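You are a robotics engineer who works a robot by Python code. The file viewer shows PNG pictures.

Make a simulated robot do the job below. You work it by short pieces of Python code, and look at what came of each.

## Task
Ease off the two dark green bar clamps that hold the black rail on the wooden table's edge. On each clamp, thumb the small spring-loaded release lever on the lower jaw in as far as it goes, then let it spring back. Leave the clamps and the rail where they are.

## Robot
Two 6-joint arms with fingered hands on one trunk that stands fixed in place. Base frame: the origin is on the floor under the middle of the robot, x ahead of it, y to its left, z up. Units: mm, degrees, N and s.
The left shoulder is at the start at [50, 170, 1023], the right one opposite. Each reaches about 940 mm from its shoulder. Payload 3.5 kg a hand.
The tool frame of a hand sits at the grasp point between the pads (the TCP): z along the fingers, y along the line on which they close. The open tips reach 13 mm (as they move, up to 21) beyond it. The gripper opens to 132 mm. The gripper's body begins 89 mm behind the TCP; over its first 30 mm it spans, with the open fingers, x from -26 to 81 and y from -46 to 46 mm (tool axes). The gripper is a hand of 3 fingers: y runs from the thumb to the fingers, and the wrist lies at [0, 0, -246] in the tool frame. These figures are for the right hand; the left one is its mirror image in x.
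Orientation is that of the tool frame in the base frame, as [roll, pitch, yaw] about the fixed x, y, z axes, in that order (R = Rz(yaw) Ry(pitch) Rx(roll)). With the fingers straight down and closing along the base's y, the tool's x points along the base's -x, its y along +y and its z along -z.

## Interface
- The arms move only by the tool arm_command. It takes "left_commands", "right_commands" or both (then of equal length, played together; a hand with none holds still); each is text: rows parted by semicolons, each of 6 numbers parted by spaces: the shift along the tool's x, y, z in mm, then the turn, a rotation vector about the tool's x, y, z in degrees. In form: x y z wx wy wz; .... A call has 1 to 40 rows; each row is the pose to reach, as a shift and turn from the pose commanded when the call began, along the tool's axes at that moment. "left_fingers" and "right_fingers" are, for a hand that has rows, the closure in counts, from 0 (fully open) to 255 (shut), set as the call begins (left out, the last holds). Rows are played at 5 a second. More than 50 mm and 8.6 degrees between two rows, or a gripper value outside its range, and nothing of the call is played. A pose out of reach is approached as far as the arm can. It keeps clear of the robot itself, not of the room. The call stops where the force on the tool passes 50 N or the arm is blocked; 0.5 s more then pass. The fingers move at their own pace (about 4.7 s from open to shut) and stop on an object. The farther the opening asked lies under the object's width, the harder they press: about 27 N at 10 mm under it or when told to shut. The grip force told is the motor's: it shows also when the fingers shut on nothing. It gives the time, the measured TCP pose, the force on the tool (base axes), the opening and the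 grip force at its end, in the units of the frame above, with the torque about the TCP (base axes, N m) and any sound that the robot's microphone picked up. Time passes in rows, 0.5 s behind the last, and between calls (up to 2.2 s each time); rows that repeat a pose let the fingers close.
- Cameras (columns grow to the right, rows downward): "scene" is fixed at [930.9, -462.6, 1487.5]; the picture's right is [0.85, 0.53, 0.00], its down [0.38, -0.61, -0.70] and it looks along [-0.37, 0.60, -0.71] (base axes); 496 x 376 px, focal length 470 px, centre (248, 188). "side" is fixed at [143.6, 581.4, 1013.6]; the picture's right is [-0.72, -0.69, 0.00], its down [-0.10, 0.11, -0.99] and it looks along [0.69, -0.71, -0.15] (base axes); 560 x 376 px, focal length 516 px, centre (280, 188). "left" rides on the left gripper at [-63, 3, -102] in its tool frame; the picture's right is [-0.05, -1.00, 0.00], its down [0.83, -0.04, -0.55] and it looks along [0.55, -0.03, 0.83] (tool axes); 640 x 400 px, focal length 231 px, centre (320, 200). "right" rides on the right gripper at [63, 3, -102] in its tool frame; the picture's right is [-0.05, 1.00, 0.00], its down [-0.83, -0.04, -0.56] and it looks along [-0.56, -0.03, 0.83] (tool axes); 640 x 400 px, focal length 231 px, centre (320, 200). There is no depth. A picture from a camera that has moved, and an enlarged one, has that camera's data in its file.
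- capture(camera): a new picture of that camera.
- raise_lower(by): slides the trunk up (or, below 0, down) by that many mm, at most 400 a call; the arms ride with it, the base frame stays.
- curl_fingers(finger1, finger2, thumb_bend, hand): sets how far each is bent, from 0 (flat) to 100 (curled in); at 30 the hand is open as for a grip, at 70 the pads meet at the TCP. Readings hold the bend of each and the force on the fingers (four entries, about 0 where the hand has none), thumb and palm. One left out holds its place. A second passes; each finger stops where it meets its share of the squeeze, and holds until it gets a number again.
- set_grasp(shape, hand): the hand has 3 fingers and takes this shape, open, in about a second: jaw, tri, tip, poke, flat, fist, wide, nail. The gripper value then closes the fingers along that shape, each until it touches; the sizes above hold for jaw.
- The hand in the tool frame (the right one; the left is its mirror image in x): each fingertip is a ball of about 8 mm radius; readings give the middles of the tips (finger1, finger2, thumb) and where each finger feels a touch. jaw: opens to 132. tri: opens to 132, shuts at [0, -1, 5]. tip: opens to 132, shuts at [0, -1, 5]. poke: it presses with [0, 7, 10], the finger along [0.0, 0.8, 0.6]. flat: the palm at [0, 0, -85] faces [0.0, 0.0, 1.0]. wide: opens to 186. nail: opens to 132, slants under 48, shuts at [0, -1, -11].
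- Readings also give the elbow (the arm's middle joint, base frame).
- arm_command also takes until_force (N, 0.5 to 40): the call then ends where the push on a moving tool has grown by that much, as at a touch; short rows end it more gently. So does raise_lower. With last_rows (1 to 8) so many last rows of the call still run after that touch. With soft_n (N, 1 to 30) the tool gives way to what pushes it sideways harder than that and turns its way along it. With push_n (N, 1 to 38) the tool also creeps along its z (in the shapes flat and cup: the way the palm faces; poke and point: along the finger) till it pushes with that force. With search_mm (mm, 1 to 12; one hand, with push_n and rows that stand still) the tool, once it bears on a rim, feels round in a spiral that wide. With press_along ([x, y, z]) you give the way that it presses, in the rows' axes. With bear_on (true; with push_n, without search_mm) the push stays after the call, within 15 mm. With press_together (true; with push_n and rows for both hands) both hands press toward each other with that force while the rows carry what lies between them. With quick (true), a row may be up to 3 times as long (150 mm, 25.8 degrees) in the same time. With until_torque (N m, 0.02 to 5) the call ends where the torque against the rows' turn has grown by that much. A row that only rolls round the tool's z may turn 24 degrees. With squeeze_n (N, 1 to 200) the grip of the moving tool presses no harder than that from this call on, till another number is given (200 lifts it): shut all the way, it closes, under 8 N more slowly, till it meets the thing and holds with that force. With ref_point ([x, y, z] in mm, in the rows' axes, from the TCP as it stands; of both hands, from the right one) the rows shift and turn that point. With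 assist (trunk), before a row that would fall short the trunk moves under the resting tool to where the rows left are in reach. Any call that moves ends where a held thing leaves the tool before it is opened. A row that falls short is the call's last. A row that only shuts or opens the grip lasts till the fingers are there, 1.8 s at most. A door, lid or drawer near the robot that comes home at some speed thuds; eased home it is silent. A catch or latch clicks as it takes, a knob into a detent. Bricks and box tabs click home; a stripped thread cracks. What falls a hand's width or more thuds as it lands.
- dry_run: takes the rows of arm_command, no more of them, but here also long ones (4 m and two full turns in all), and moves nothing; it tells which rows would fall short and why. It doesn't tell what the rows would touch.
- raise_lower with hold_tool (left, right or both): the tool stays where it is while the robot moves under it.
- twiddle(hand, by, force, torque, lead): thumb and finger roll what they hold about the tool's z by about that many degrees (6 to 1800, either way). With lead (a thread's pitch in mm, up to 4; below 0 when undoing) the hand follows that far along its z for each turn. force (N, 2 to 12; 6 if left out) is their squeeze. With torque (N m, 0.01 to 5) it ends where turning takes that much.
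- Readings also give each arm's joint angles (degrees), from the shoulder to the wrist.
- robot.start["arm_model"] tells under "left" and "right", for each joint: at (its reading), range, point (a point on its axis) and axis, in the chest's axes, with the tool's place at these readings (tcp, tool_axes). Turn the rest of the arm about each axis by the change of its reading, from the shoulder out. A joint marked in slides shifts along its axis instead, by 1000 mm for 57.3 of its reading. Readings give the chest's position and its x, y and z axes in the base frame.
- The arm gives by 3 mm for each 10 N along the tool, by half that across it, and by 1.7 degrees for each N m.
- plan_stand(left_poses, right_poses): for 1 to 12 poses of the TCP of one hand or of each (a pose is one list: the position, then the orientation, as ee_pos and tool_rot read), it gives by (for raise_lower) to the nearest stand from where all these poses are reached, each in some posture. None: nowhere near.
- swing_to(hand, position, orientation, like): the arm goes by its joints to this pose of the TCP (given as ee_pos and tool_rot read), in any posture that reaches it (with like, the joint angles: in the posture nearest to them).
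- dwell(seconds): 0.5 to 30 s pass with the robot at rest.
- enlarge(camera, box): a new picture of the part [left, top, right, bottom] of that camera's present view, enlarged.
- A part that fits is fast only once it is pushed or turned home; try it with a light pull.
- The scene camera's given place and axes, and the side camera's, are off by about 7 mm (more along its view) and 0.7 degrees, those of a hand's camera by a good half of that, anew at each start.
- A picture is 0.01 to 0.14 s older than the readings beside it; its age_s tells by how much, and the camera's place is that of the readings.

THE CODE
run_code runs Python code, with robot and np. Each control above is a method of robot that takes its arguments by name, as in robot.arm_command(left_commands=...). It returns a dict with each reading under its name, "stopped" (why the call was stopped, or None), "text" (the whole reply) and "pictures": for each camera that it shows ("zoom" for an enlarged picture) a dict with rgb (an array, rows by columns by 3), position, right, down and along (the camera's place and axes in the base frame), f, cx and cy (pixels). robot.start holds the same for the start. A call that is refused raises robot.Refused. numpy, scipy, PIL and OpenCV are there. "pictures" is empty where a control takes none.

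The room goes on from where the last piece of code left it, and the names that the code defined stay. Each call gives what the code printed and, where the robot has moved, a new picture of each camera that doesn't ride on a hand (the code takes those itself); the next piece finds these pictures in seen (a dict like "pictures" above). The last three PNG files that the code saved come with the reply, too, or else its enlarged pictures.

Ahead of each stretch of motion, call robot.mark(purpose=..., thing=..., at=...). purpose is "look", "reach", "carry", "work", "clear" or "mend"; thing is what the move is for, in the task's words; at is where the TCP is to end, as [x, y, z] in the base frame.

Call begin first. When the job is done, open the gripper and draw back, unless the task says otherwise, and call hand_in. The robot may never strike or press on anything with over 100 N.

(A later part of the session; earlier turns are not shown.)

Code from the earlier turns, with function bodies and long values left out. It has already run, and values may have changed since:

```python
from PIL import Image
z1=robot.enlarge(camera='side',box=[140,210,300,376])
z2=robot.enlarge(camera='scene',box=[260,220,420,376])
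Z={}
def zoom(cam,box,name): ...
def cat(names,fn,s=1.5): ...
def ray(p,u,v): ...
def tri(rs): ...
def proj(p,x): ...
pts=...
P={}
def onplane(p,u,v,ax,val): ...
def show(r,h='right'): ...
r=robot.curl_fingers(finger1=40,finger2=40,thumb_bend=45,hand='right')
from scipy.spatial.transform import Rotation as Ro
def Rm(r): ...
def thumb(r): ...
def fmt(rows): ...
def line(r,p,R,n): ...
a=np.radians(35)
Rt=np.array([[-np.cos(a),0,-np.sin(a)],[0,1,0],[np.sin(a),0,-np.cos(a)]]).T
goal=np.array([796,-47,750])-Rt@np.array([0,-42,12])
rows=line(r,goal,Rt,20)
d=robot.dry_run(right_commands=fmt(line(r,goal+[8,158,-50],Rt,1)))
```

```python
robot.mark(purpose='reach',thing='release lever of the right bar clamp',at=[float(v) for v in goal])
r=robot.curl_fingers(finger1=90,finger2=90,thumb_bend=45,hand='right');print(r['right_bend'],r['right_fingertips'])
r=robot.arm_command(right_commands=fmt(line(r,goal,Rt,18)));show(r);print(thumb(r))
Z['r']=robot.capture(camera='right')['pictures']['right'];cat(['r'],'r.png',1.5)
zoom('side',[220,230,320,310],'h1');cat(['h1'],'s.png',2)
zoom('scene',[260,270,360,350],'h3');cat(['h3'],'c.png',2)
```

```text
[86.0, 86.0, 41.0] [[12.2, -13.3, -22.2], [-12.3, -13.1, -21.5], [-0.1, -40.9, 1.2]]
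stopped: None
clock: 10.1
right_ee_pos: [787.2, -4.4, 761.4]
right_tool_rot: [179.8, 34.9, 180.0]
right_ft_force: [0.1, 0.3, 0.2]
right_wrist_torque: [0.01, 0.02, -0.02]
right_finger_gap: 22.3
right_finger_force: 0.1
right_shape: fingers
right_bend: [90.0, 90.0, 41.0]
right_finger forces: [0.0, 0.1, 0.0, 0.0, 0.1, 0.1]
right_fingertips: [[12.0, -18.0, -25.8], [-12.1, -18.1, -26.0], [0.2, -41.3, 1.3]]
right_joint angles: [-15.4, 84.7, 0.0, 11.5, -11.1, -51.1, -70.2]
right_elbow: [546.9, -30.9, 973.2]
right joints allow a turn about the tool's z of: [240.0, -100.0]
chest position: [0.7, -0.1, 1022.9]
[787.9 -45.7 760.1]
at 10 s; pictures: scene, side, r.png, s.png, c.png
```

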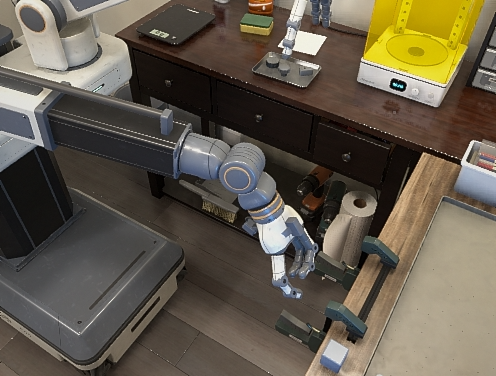

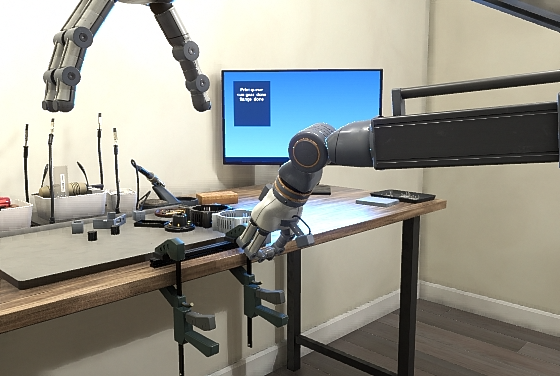

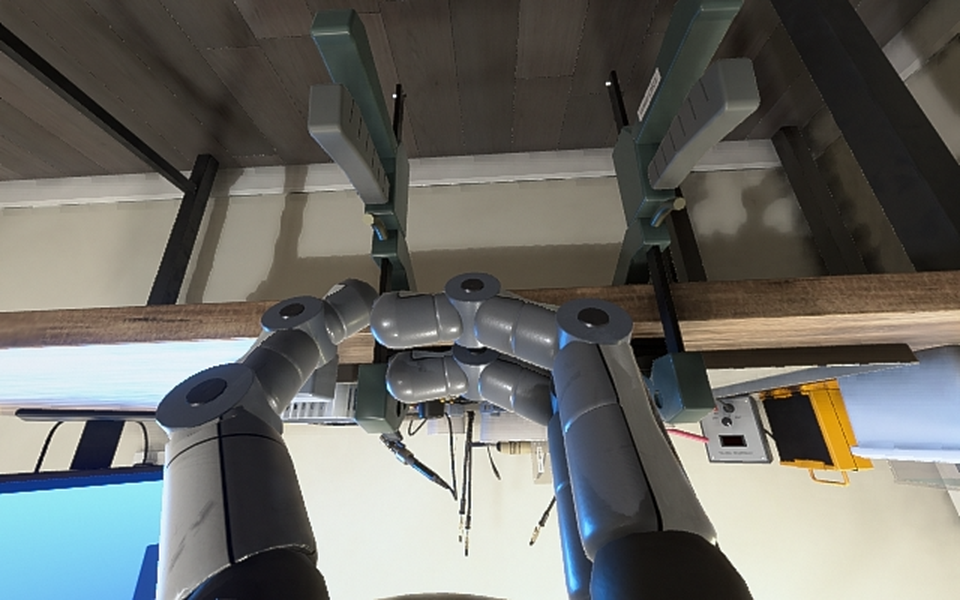

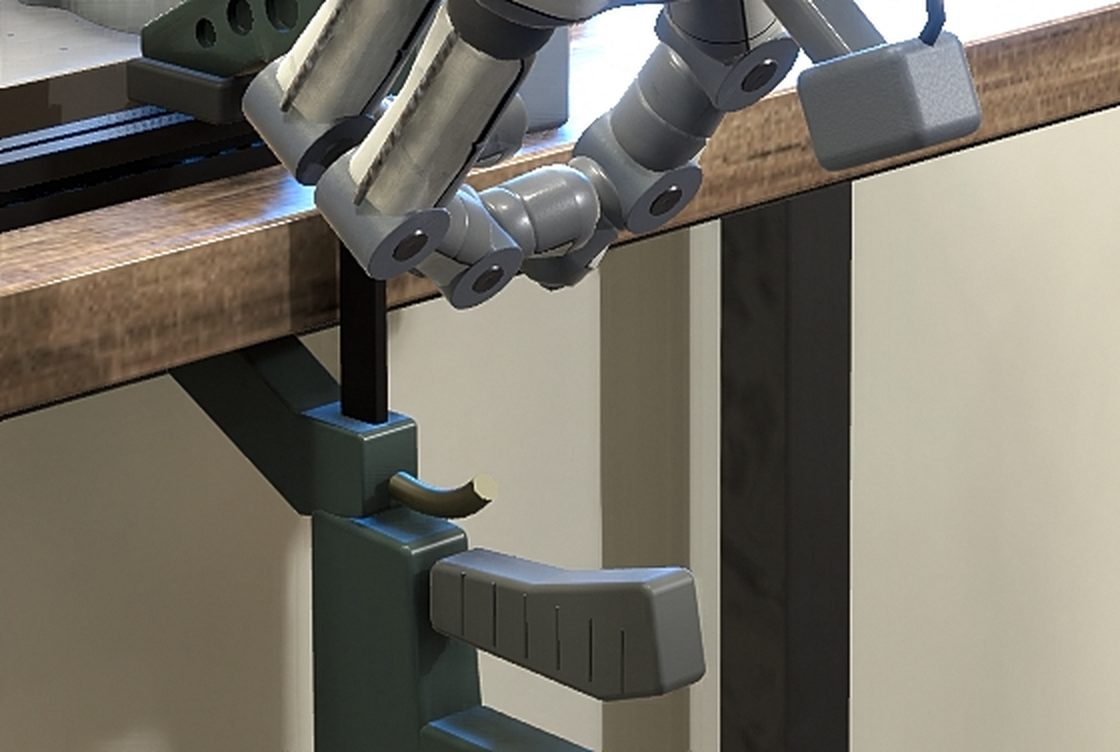

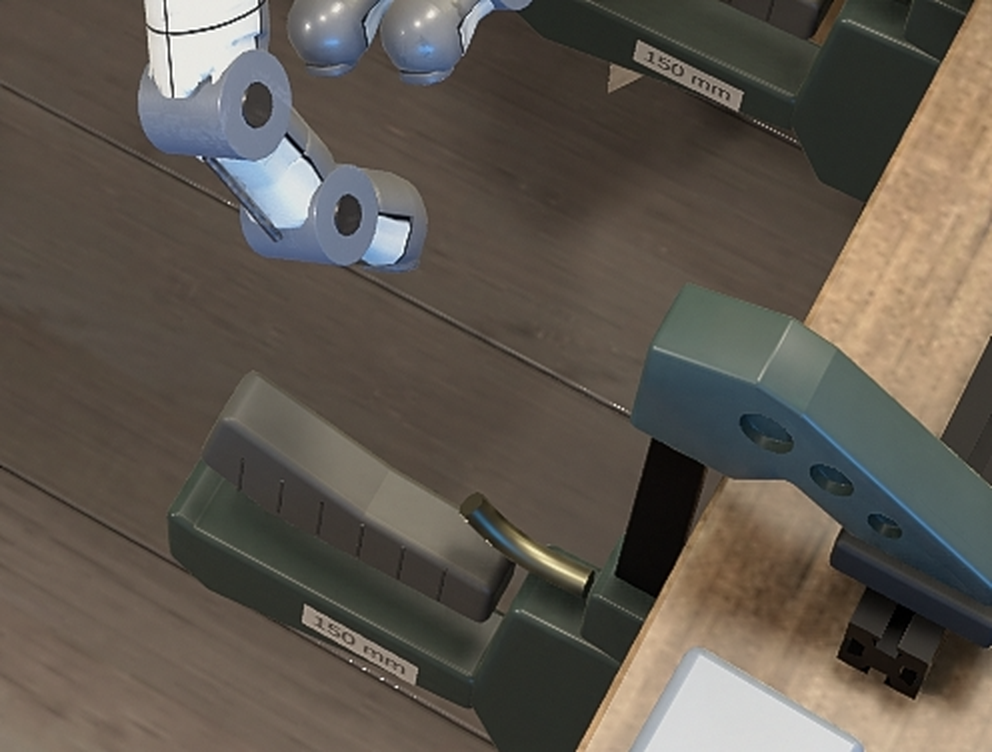

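```python
from PIL import ImageDraw
def tips(r): return [np.array(r['right_ee_pos'])+Rm(r)@np.array(t) for t in r['right_fingertips']]
def over(n,r,fn,s=2,off=np.zeros(3),extra=[]):
    p=Z[n];im=Image.fromarray(p['rgb']);im=im.resize((int(im.width*s),int(im.height*s)),Image.LANCZOS);dr=ImageDraw.Draw(im)
    for t in tips(r):
        t=t+off;c=proj(p,t)*s;rad=8*p['f']/((t-p['position'])@p['along'])*s
        dr.ellipse([c[0]-rad,c[1]-rad,c[0]+rad,c[1]+rad],outline=(255,0,0));print(n,c,round(rad,1))
    for t in extra:
        c=proj(p,t+off)*s;dr.ellipse([c[0]-3,c[1]-3,c[0]+3,c[1]+3],outline=(0,255,0));print(' extra',c)
    im.save(fn)
zoom('side',[235,235,315,295],'s1');zoom('scene',[270,262,350,332],'c1');zoom('right',[190,120,380,280],'r1')
for n in ('s1','c1','r1'): over(n,r,n+'.png',extra=[P['B tip'],P['B root']])
r1=r
```

```text
s1 [434.5 178. ] 58.2
s1 [335.9  54.4] 57.4
s1 [427.6 219.5] 55.9
 extra [383.2 583.5]
 extra [264.9 580.9]
c1 [366.5 223.9] 48.5
c1 [481.1 231. ] 49.6
c1 [431.3 450.8] 49.2
 extra [457.3 664. ]
 extra [590.8 758.2]
r1 [579.  398.2] 102.4
r1 [622.3 623.3] 89.4
r1 [419.9 357.8] 77.0
 extra [480.3  -8.9]
 extra [532.2  77.5]
at 10 s; pictures: s1.png, c1.png, r1.png
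```

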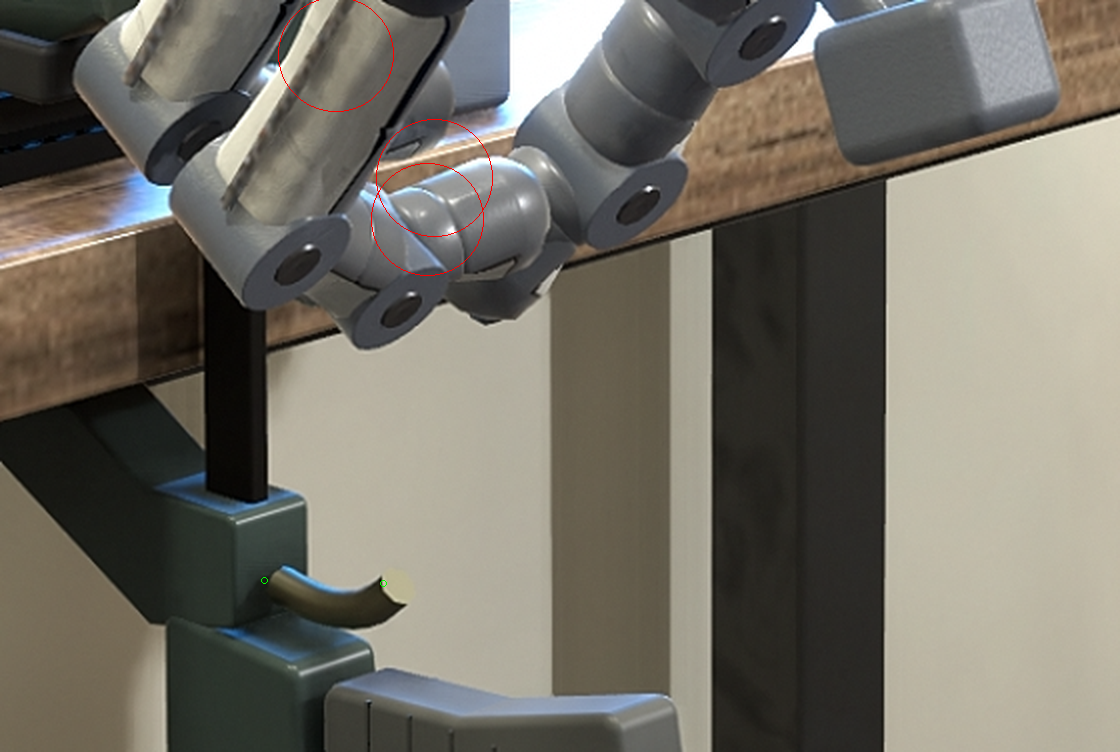

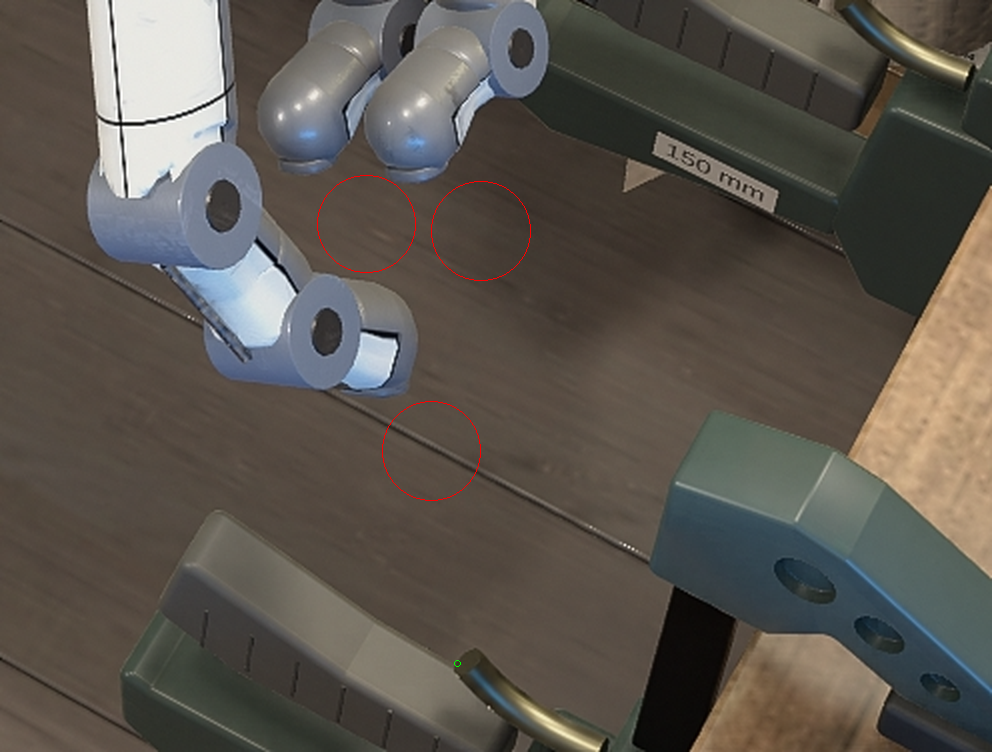

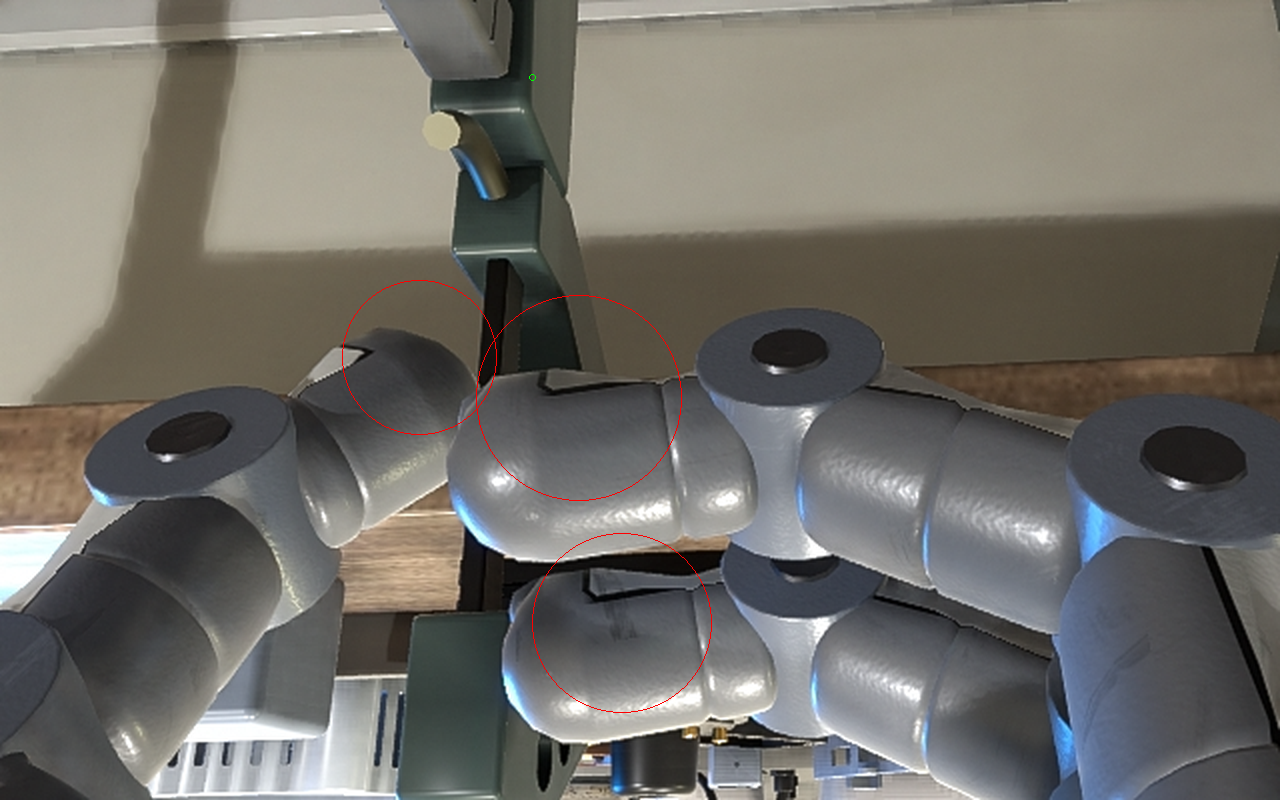

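```python
from scipy.optimize import least_squares
zoom('right',[400,30,530,180],'r2');cat(['r2'],'r2.png',2)
zoom('right',[180,40,310,190],'r3');cat(['r3'],'r3.png',2)
Z['r0']=robot.start['pictures']['right']
T=tips(r1)
obs=[('c1','c',T[0],305/2,115/2),('c1','c',T[1],413/2,123/2),('c1','c',T[2],369/2,339/2),
('s1','s',T[0],495/2,212/2),('s1','s',T[1],397/2,92/2),
('r1','r',T[0],545/2,467/2),('r1','r',T[1],587/2,657/2),('r1','r',T[2],400/2,410/2),
('r1','r','B tip',441/2,131/2),('r1','r','B root',493/2,185/2),('r','r','A tip',680/1.5,204/1.5),('r0','r','A tip',525.3,211.8),
('s1','s','B tip',398/2,588/2),('c1','c','B tip',470/2,660/2)]
for k,(s,c) in pts.items():
    if 'mid' in k: continue
    n=k[0]; s=np.array(s,float);c=np.array(c,float)
    if n=='B': s[0]-=840;c[0]-=744
    obs+= [('s'+n,'s',k,*(s/1.5)),('c'+n,'c',k,*(c/1.5))]
def corr(p,e):
    M=np.array([p['right'],p['down'],p['along']]).T;M2=M@Ro.from_rotvec(e[3:],degrees=True).as_matrix()
    q=dict(p);q['position']=p['position']+M@e[:3];q['right'],q['down'],q['along']=M2.T;return q
def solve(obs):
    names=sorted({o[2] for o in obs if isinstance(o[2],str)});ci={'c':0,'s':1,'r':2}
    sig=np.r_[[5,5,10,.6,.6,.6]*2,[3,3,5,.4,.4,.4]]
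    def res(x):
        out=list(x[:18]/sig)
        for n,c,k,u,v in obs:
            q=corr(Z[n],x[6*ci[c]:6*ci[c]+6]);X=x[18+3*names.index(k):21+3*names.index(k)] if isinstance(k,str) else k
            out+=list((proj(q,X)-[u,v])*((X-q['position'])@q['along'])/q['f']/(1.5 if n=='r0' else .6))
        return np.array(out)
    s=least_squares(res,np.r_[np.zeros(18),np.concatenate([P[k] for k in names])])
    print(s.x[:18].reshape(3,6));print(s.fun[18:])
    return {c:s.x[6*i:6*i+6] for c,i in ci.items()},{k:s.x[18+3*i:21+3*i] for i,k in enumerate(names)}
E,Q=solve(obs)
for k in Q:print(k,Q[k])
```

```text
[[ 1.1  3.7 -8.2 -0.8  0.5 -0.2]
 [-3.1 -1.   5.4  0.2 -0.3  0. ]
 [ 4.6 -4.9 -7.3  0.2 -0.  -0. ]]
[-0.5  0.3  0.8 -0.1 -0.8 -0.  -0.1  0.6 -0.4 -0.4 -0.2 -0.9  0.1  1.2
  0.4 -0.2  0.  -0.4 -0.   0.3  0.1 -0.3 -0.3 -0.  -0.3 -0.3 -0.2  0.2
 -0.2 -0.4 -0.1  0.1  0.3  0.1  0.3 -0.1 -0.2 -0.1 -0.2  0.1  0.3  0.1
  0.3 -0.1 -0.  -0.  -0.   0.  -0.1 -0.1 -0.1 -0.   0.2  0.3  0.1 -0.1
 -0.2 -0.  -0.2  0.   0.4  0.1  0.4 -0.1  0.3  0.1  0.3 -0.1]
A bar base front -y [850.3  99.  707. ]
A root [845.3 101.6 695.6]
A tip [819.7 101.2 701.4]
A trig top end +y [768.1 106.8 694.9]
A trig top end -y [768.7  94.9 695. ]
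B bar base front -y [850.1 -59.9 706.8]
B root [845.4 -57.8 694.9]
B tip [819.4 -57.5 701. ]
B trig top end +y [768.4 -51.9 694.6]
B trig top end -y [768.8 -64.2 694.8]
at 10 s; pictures: r2.png, r3.png
```

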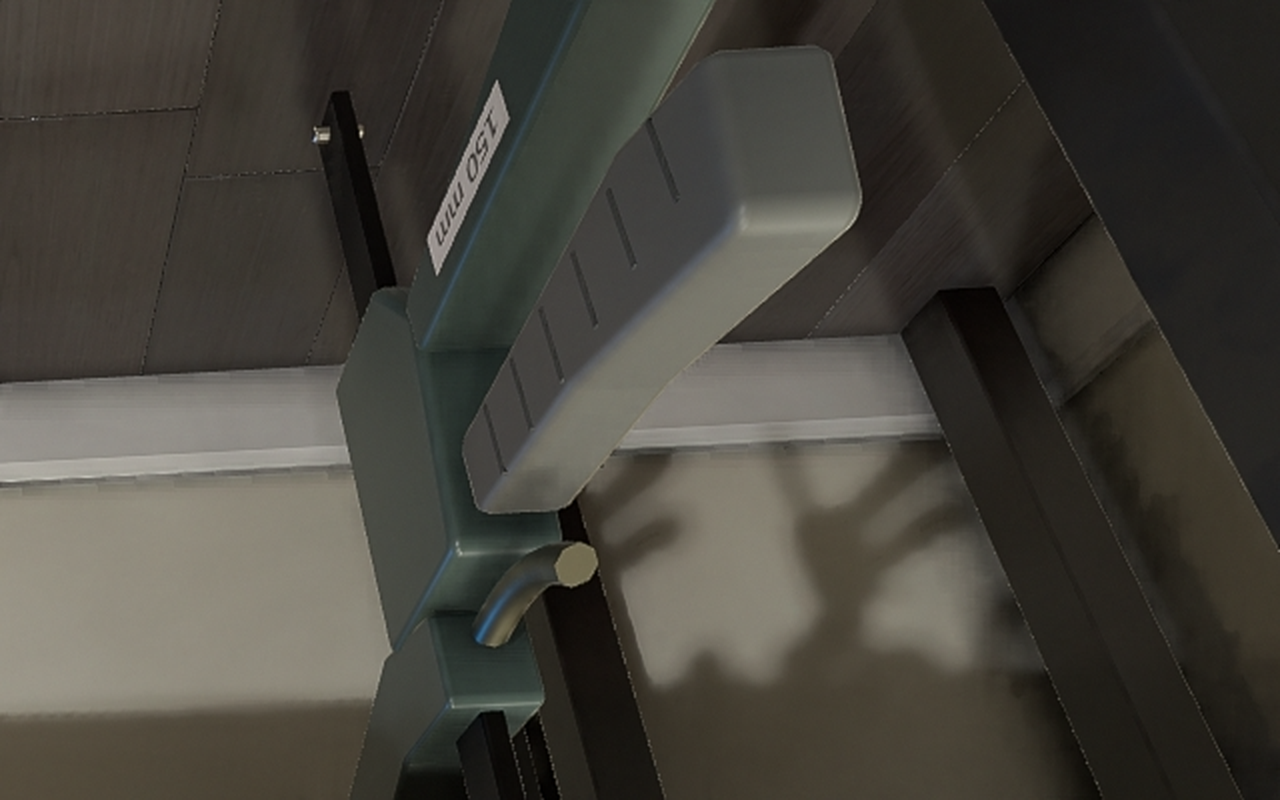

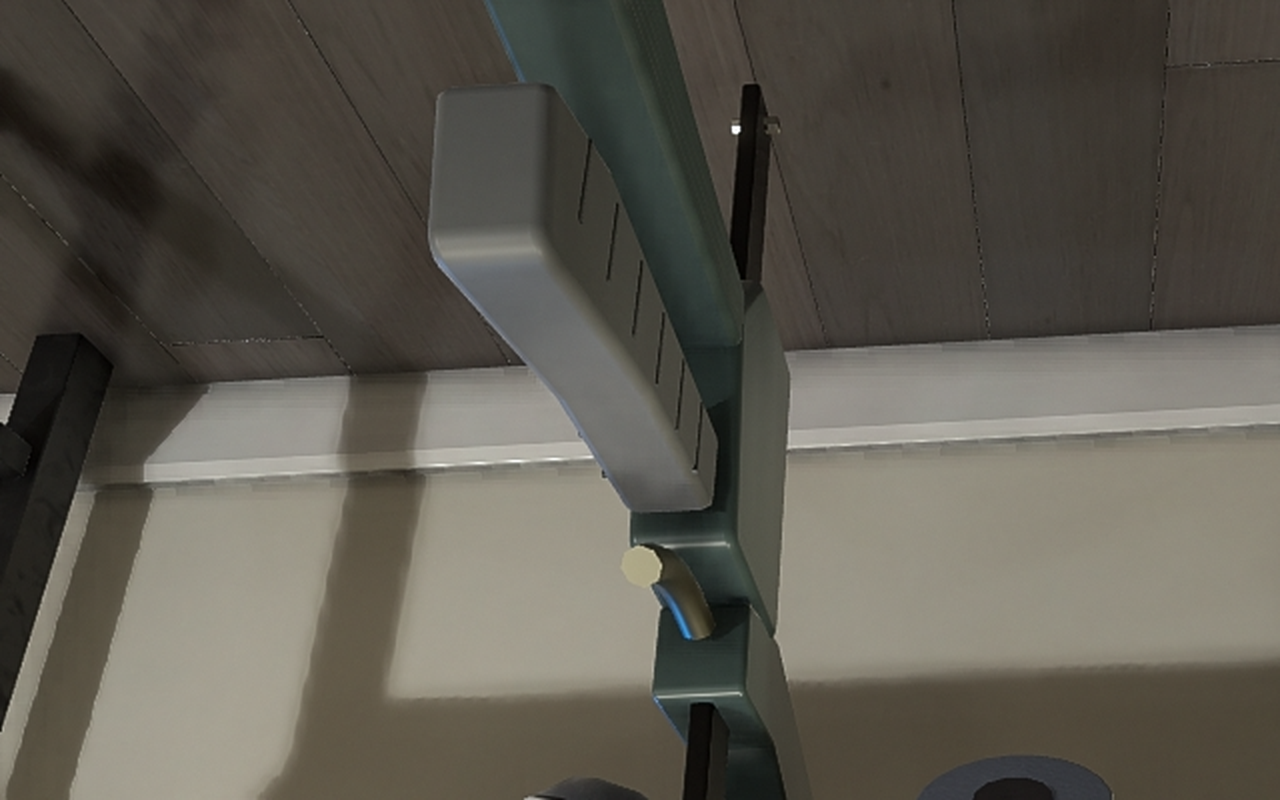

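```python
def shift(r,d,n,**kw):
    s=(1-np.cos(np.pi*np.arange(1,n+1)/n))/2
    return robot.arm_command(right_commands=fmt([np.r_[Rt.T@np.array(d)*t,0,0,0] for t in s]),**kw)
d=np.array([824,-57.6,720])-thumb(r)
robot.mark(purpose='reach',thing='release lever of the right bar clamp',at=[float(v) for v in r['right_ee_pos']+d])
r=shift(r,d,8);show(r);print(thumb(r))
def look(r,tag,cl):
    c=Q[cl+' tip']+[5,0,3];ims=[]
    for cam,k,h in (('side','s',22),('scene','c',24),('right','r',50)):
        p=robot.capture(camera=cam)['pictures'][cam];u,v=proj(corr(p,E[k]),c)
        z=zoom(cam,[int(u-h*1.3),int(v-h),int(u+h*1.3),int(v+h)],k+tag);q=corr(z,E[k]);s=2
        im=Image.fromarray(z['rgb']);im=im.resize((im.width*s,im.height*s),Image.LANCZOS);dr=ImageDraw.Draw(im)
        t=thumb(r);cc=proj(q,t)*s;rad=8*q['f']/((t-q['position'])@q['along'])*s
        dr.ellipse([cc[0]-rad,cc[1]-rad,cc[0]+rad,cc[1]+rad],outline=(255,0,0))
        for n in (' tip',' root',' trig top end +y'):
            cc=proj(q,Q[cl+n])*s;dr.ellipse([cc[0]-3,cc[1]-3,cc[0]+3,cc[1]+3],outline=(0,255,0))
        im.save(k+'_look.png')
look(r,'2','B')
```

```text
stopped: None
clock: 11.9
right_ee_pos: [822.3, -16.0, 718.7]
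right_tool_rot: [179.8, 34.9, 180.0]
right_ft_force: [0.4, -1.2, 0.1]
right_wrist_torque: [0.03, -0.04, -0.03]
right_finger_gap: 22.3
right_finger_force: 0.0
right_shape: fingers
right_bend: [90.0, 90.0, 41.0]
right_finger forces: [0.0, 0.0, 0.1, 0.1, 0.1, 0.1]
right_fingertips: [[12.0, -18.0, -25.8], [-12.1, -18.1, -26.0], [0.2, -41.3, 1.3]]
right_joint angles: [-13.7, 81.3, 0.0, 13.6, -10.3, -47.5, -71.7]
right_elbow: [584.8, -40.0, 939.6]
right joints allow a turn about the tool's z of: [240.0, -100.0]
chest position: [0.8, -0.1, 1022.9]
[823.  -57.3 717.4]
at 12 s; pictures: scene, side, s_look.png, c_look.png, r_look.png
```

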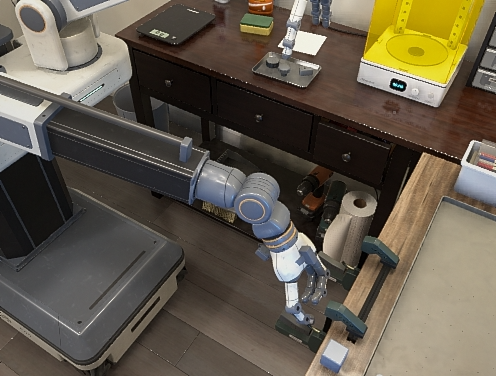

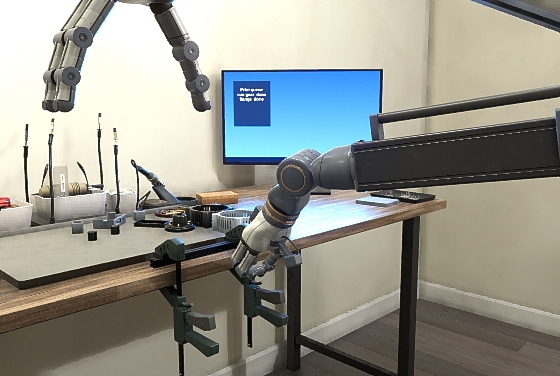

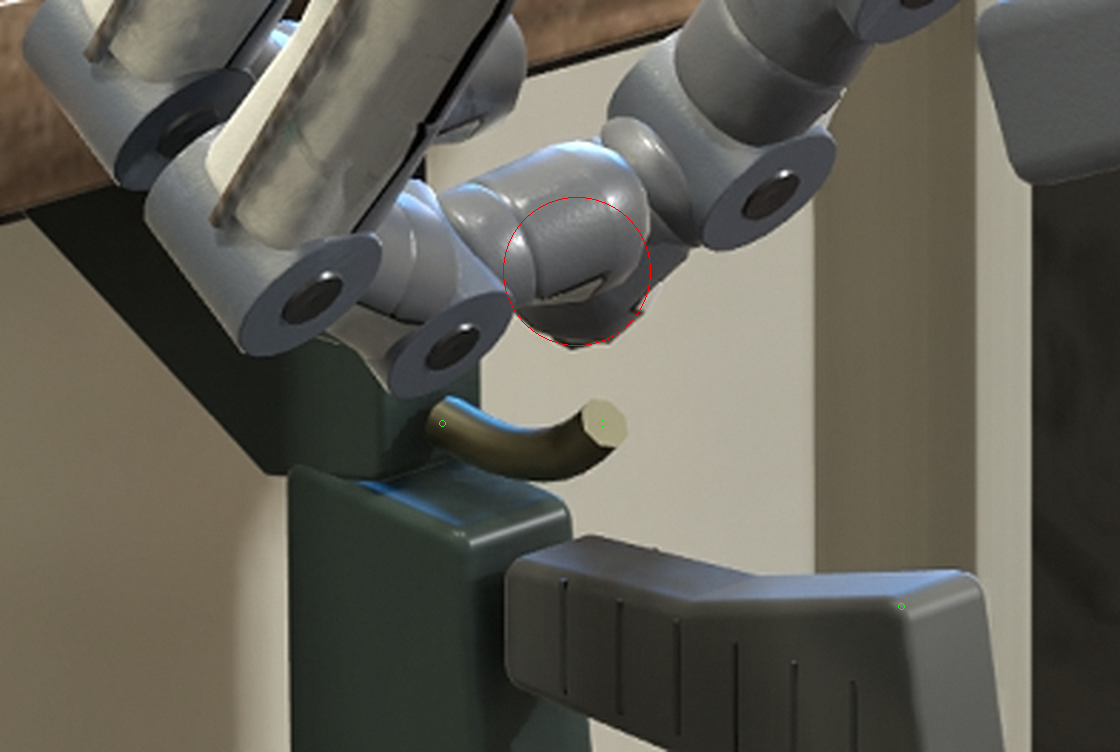

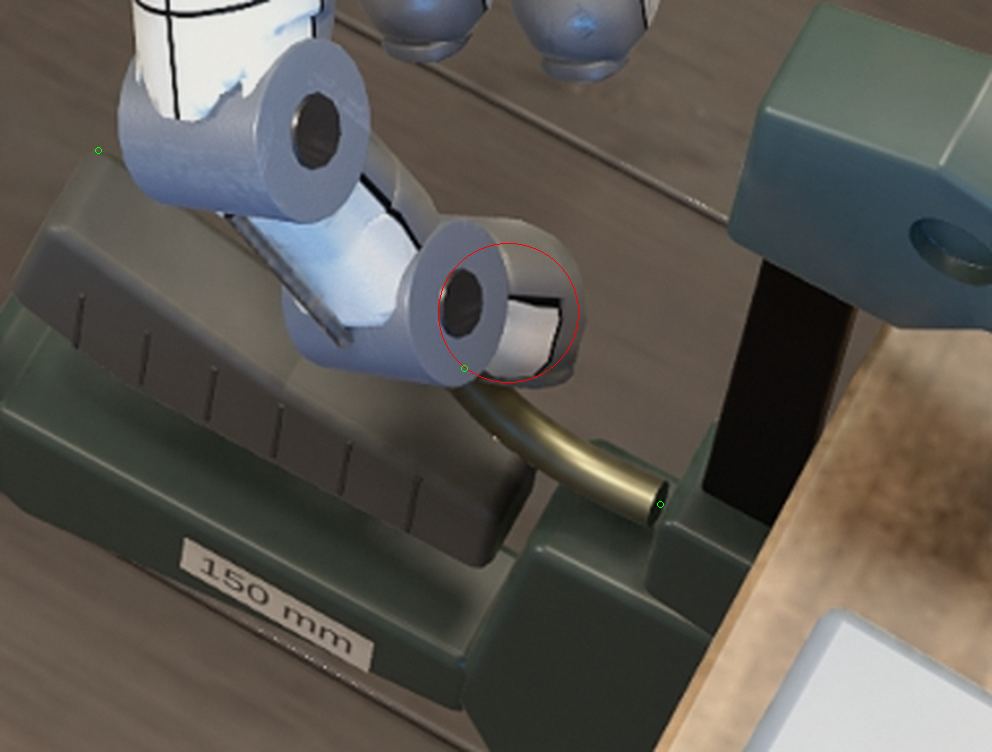

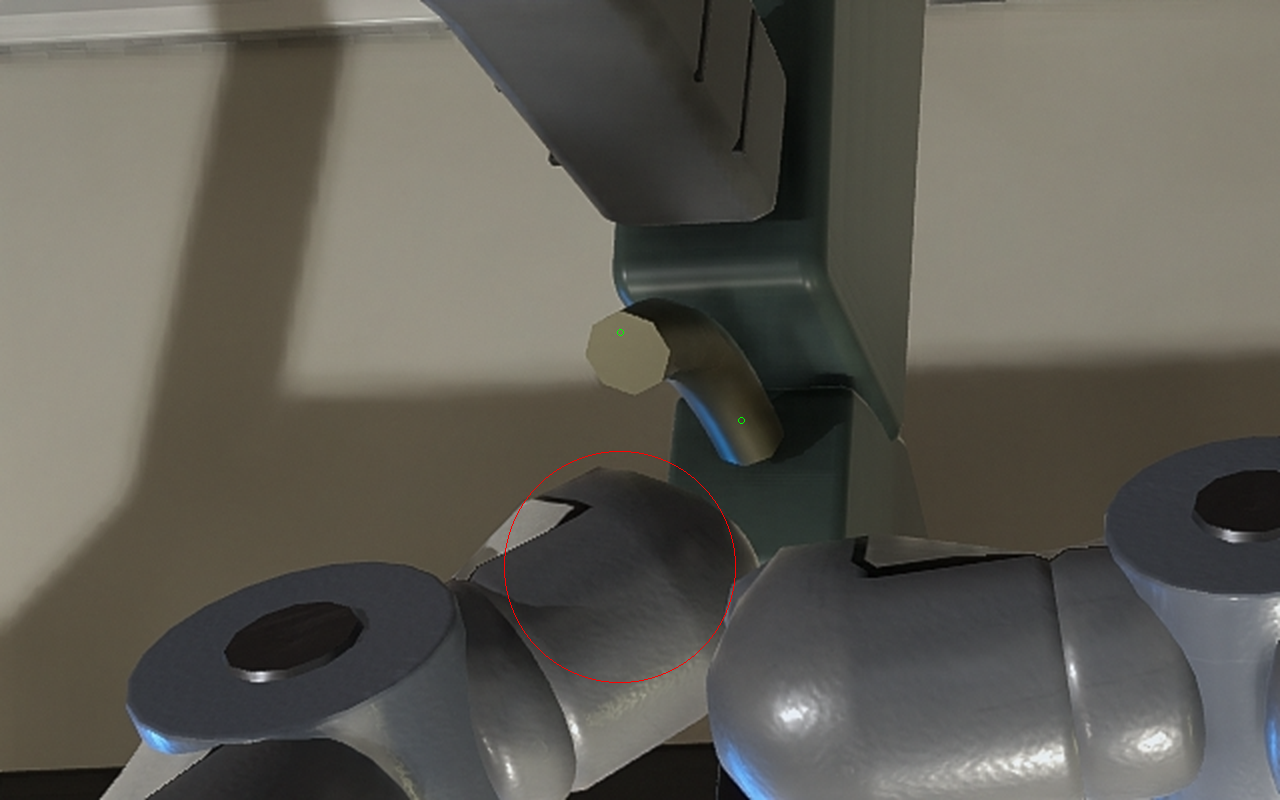

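```python
def creep(d,n,hold=0,**kw):
    s=list(np.arange(1,n+1)/n)+[1]*hold
    return robot.arm_command(right_commands=fmt([np.r_[Rt.T@np.array(d)*t,0,0,0] for t in s]),**kw)
r2=r
d=np.array([0.5,0.3,-15])
robot.mark(purpose='work',thing='release lever of the right bar clamp',at=[float(v) for v in r['right_ee_pos']+d])
r=creep(d,13,until_force=7);show(r);print(thumb(r))
look(r,'3','B')
```

```text
stopped: None
clock: 15.0
right_ee_pos: [823.6, -15.3, 705.5]
right_tool_rot: [-180.0, 35.1, -179.8]
right_ft_force: [0.6, 1.5, 2.6]
right_wrist_torque: [-0.03, -0.01, -0.01]
right_finger_gap: 19.1
right_finger_force: 1.2
right_shape: fingers
right_bend: [90.0, 90.0, 44.0]
right_finger forces: [0.0, 0.1, 0.1, 0.0, 2.1, 0.1]
right_fingertips: [[12.0, -18.0, -25.8], [-12.1, -18.1, -26.0], [-0.2, -39.6, -1.4]]
right_touch: [-, -, [4.9, -43.1, 6.5]]
right_joint angles: [-13.7, 80.1, 0.0, 13.8, -10.7, -46.3, -71.4]
right_elbow: [588.9, -39.1, 925.8]
right joints allow a turn about the tool's z of: [240.0, -100.0]
chest position: [0.6, 0.0, 1022.9]
[823.1 -54.9 706.8]
at 15 s; pictures: scene, side, s_look.png, c_look.png, r_look.png
```

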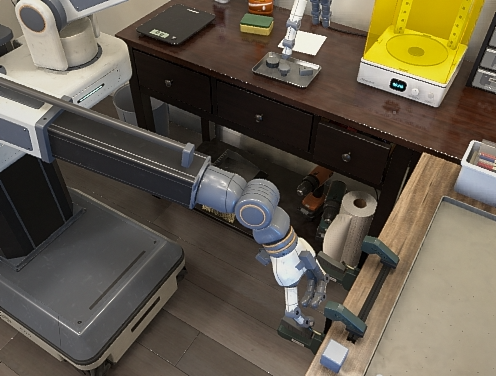

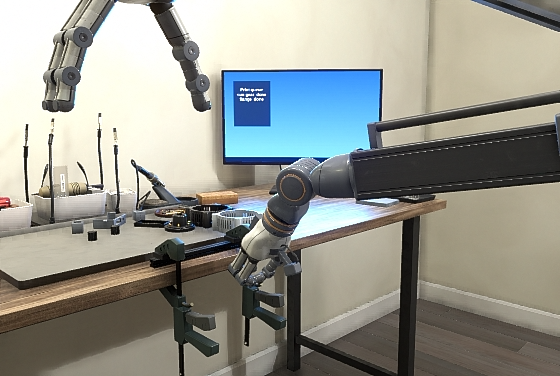

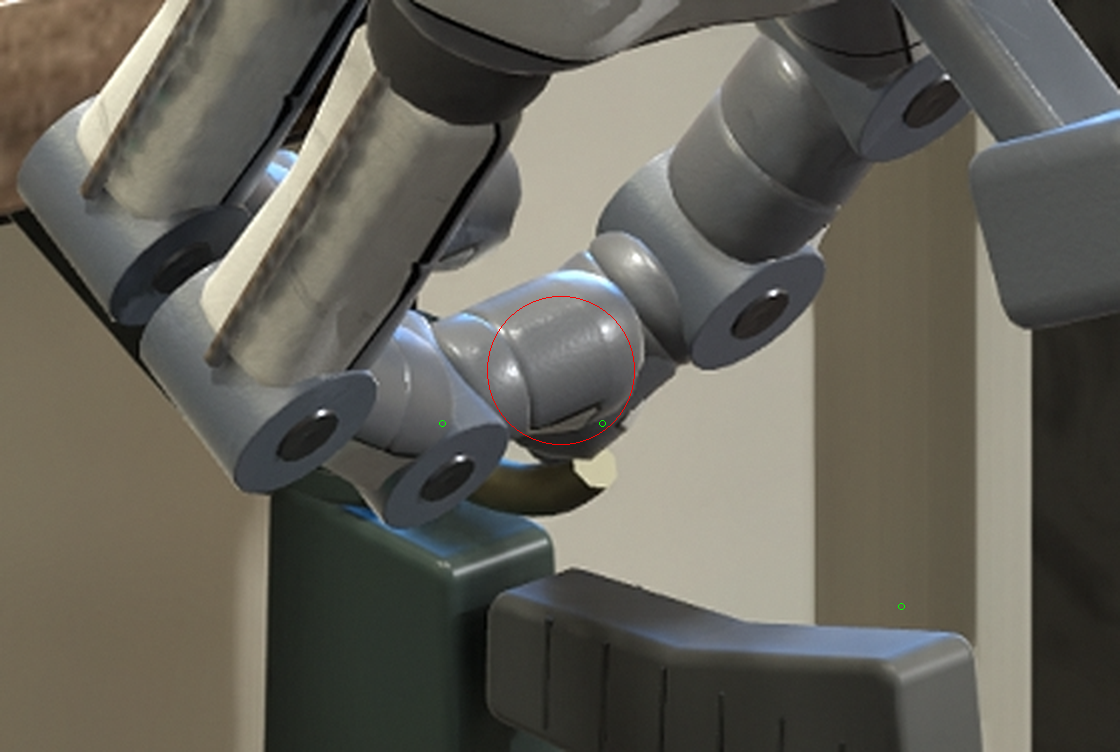

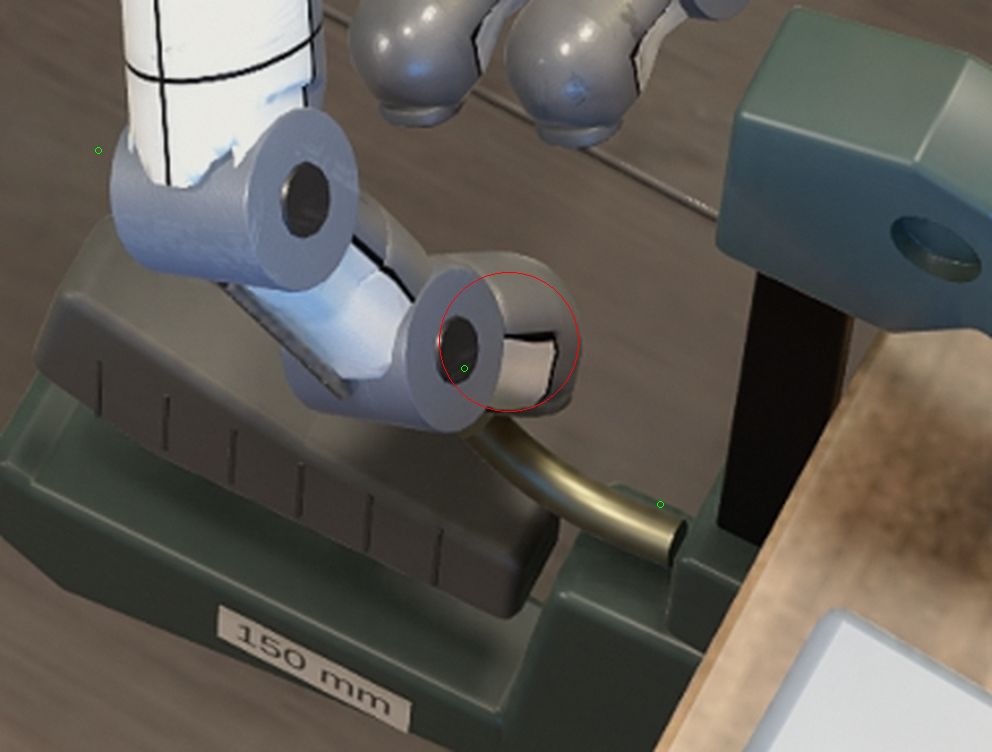

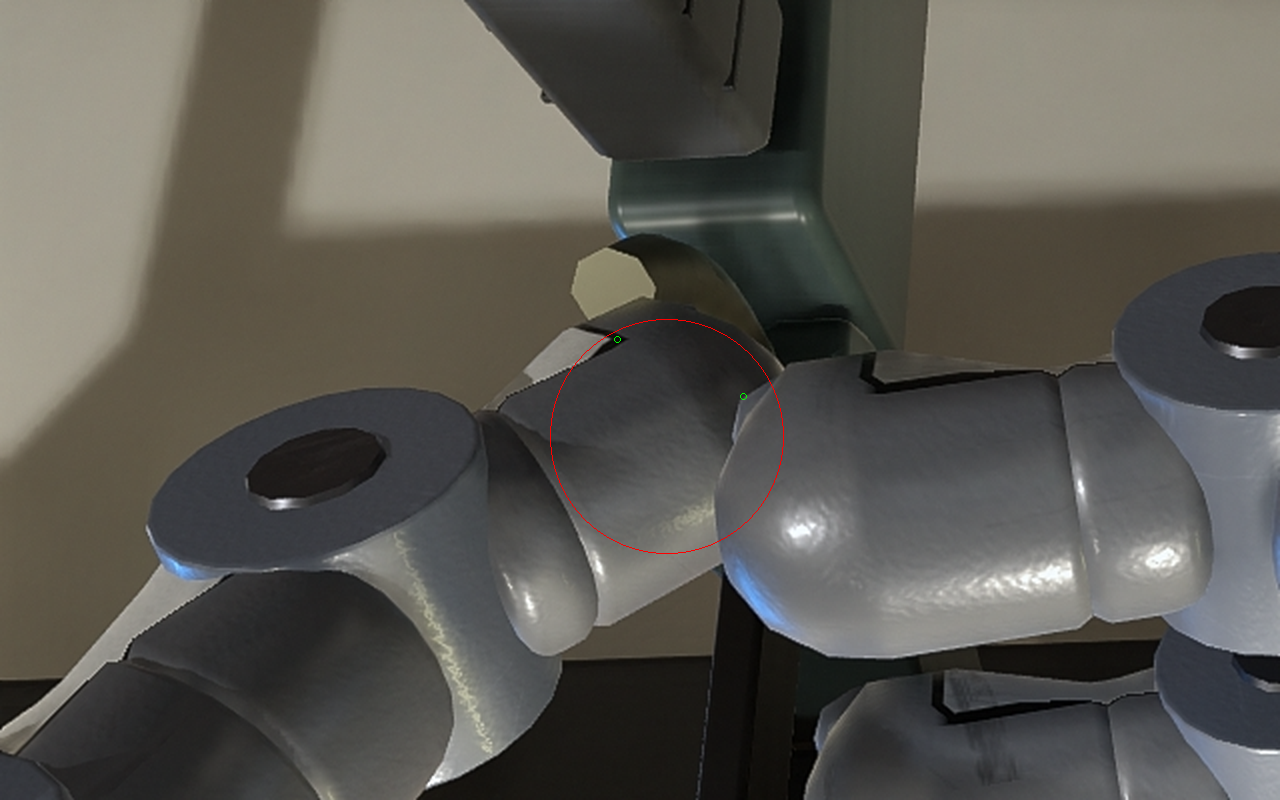

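```python
r3=r
Z['z1']=z1['pictures']['zoom'];Z['z2']=z2['pictures']['zoom']
zoom('side',[140,210,300,376],'z1b');zoom('scene',[260,220,420,376],'z2b')
cat(['z1','z1b'],'s.png',1.6);cat(['z2','z2b'],'c.png',1.8)
zoom('scene',[310,290,390,360],'top');cat(['top'],'t.png',2)
```

```text
at 15 s; pictures: s.png, c.png, t.png
```

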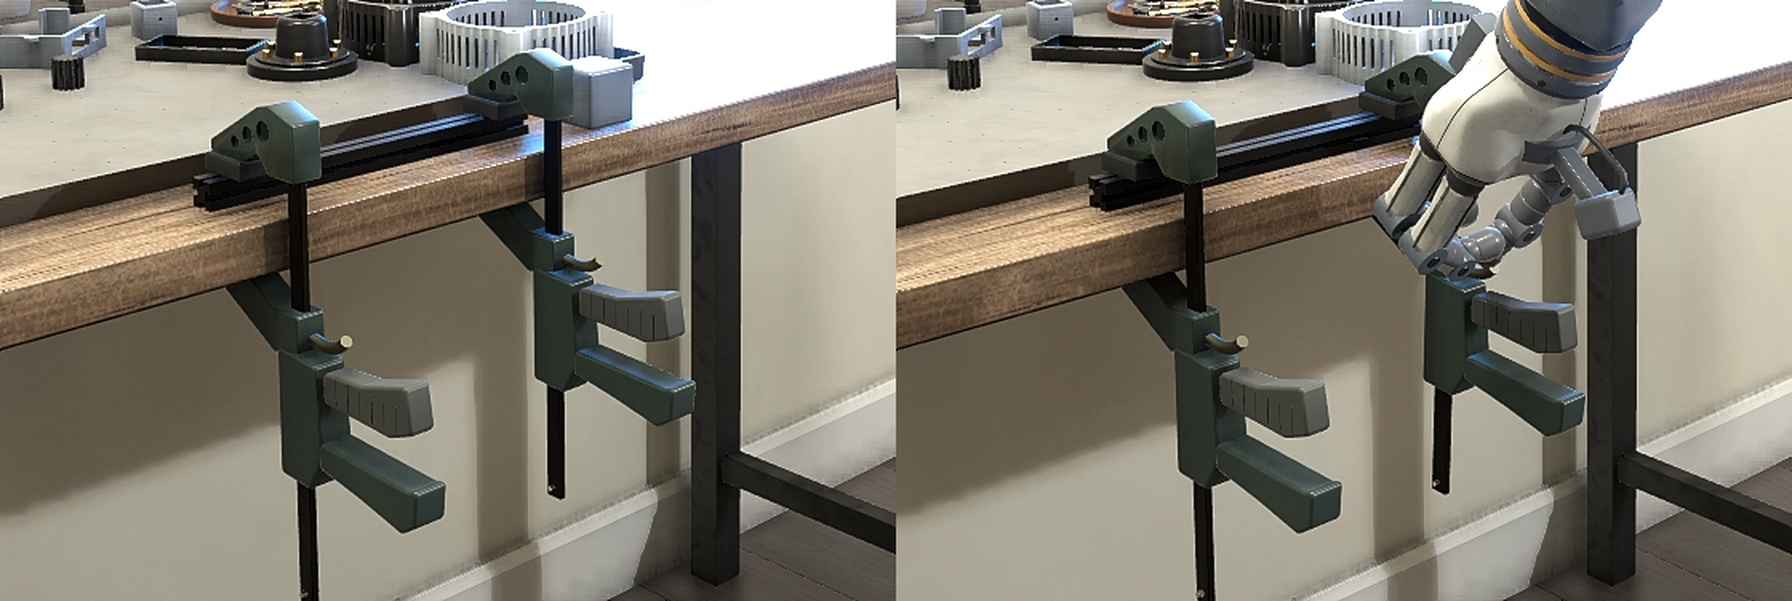

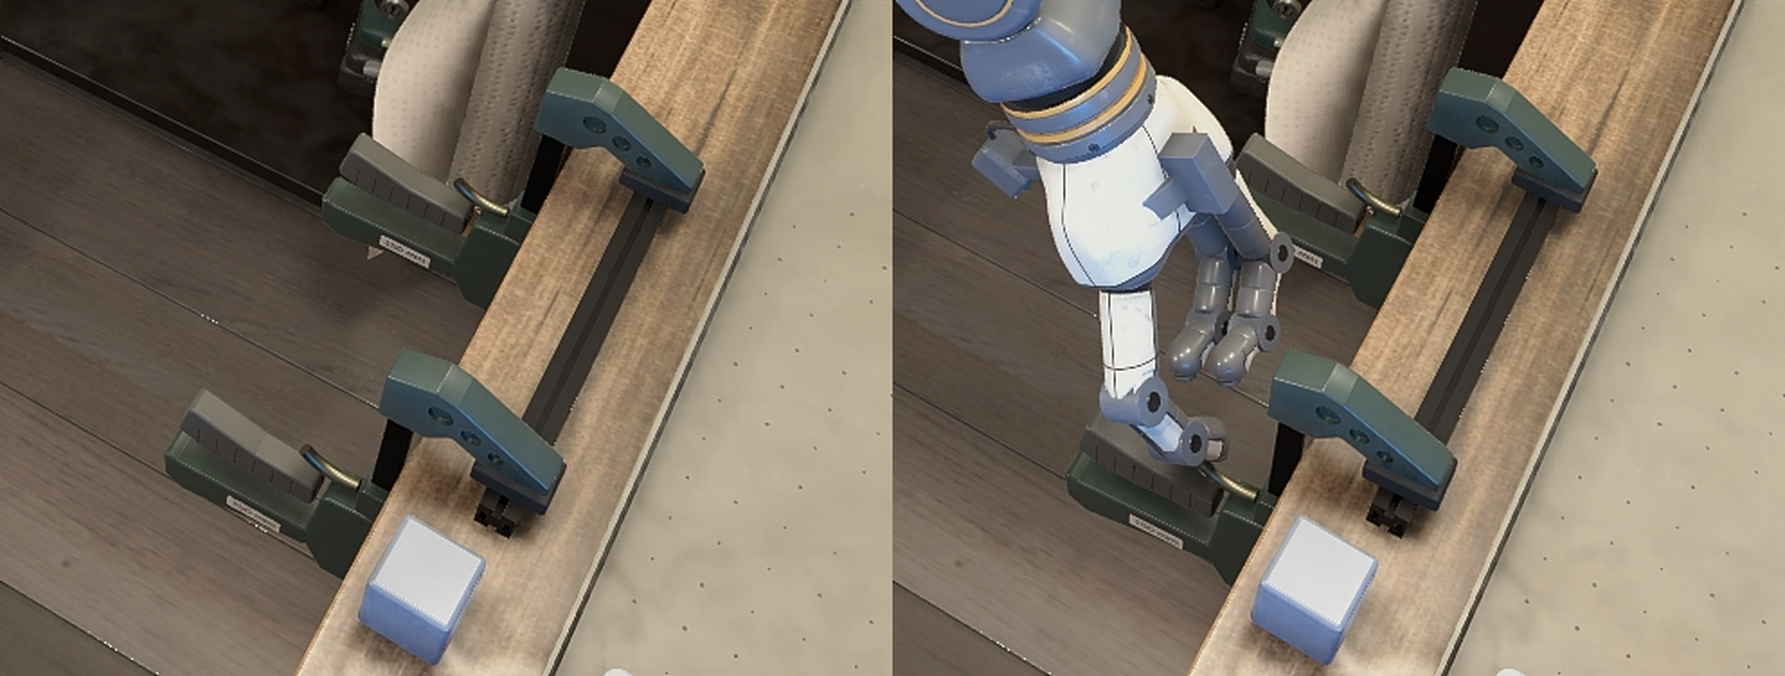

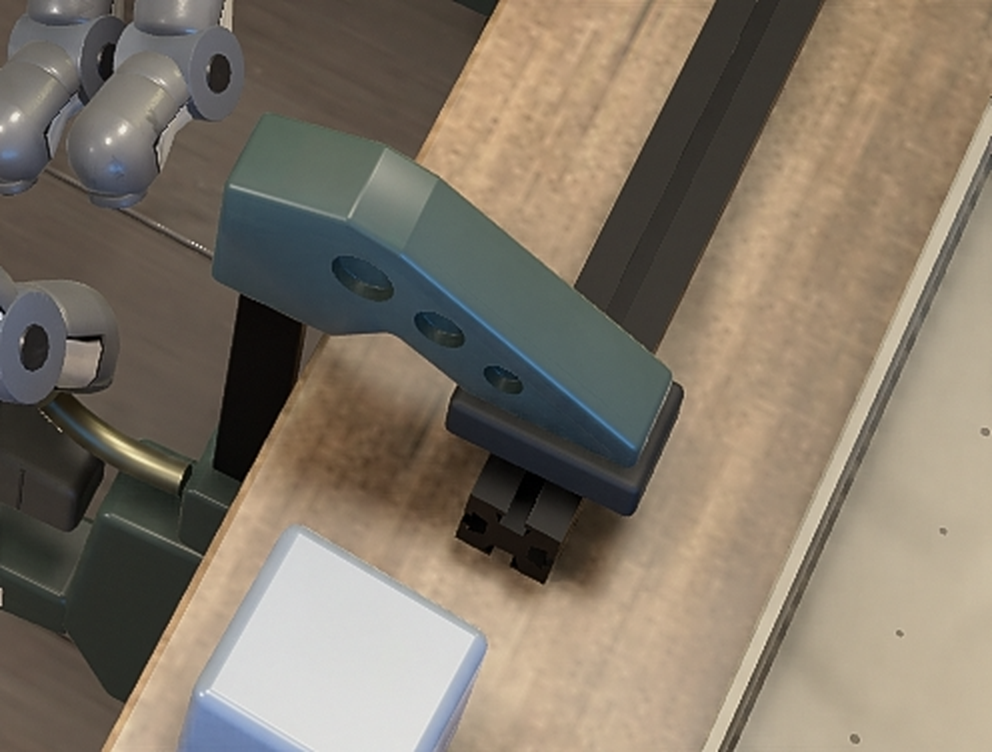

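```python
zoom('side',[222,262,312,352],'sB4');cat(['sB4'],'s.png',2.5)
a_=Image.fromarray(Z['z1']['rgb']).crop((290,120,450,325)).resize((800,1025),Image.BICUBIC)
b_=Image.fromarray(Z['z1b']['rgb']).crop((290,120,450,325)).resize((800,1025),Image.BICUBIC)
im=np.concatenate([np.array(a_),np.array(b_)],1)
Image.fromarray((255*(im/255)**0.6).astype(np.uint8)).save('c.png')
zoom('right',[150,40,370,240],'r4');Image.fromarray((255*(Z['r4']['rgb']/255)**0.6).astype(np.uint8)).resize((1280,800),Image.LANCZOS).save('r.png')
```

```text
at 15 s; pictures: s.png, c.png, r.png
```

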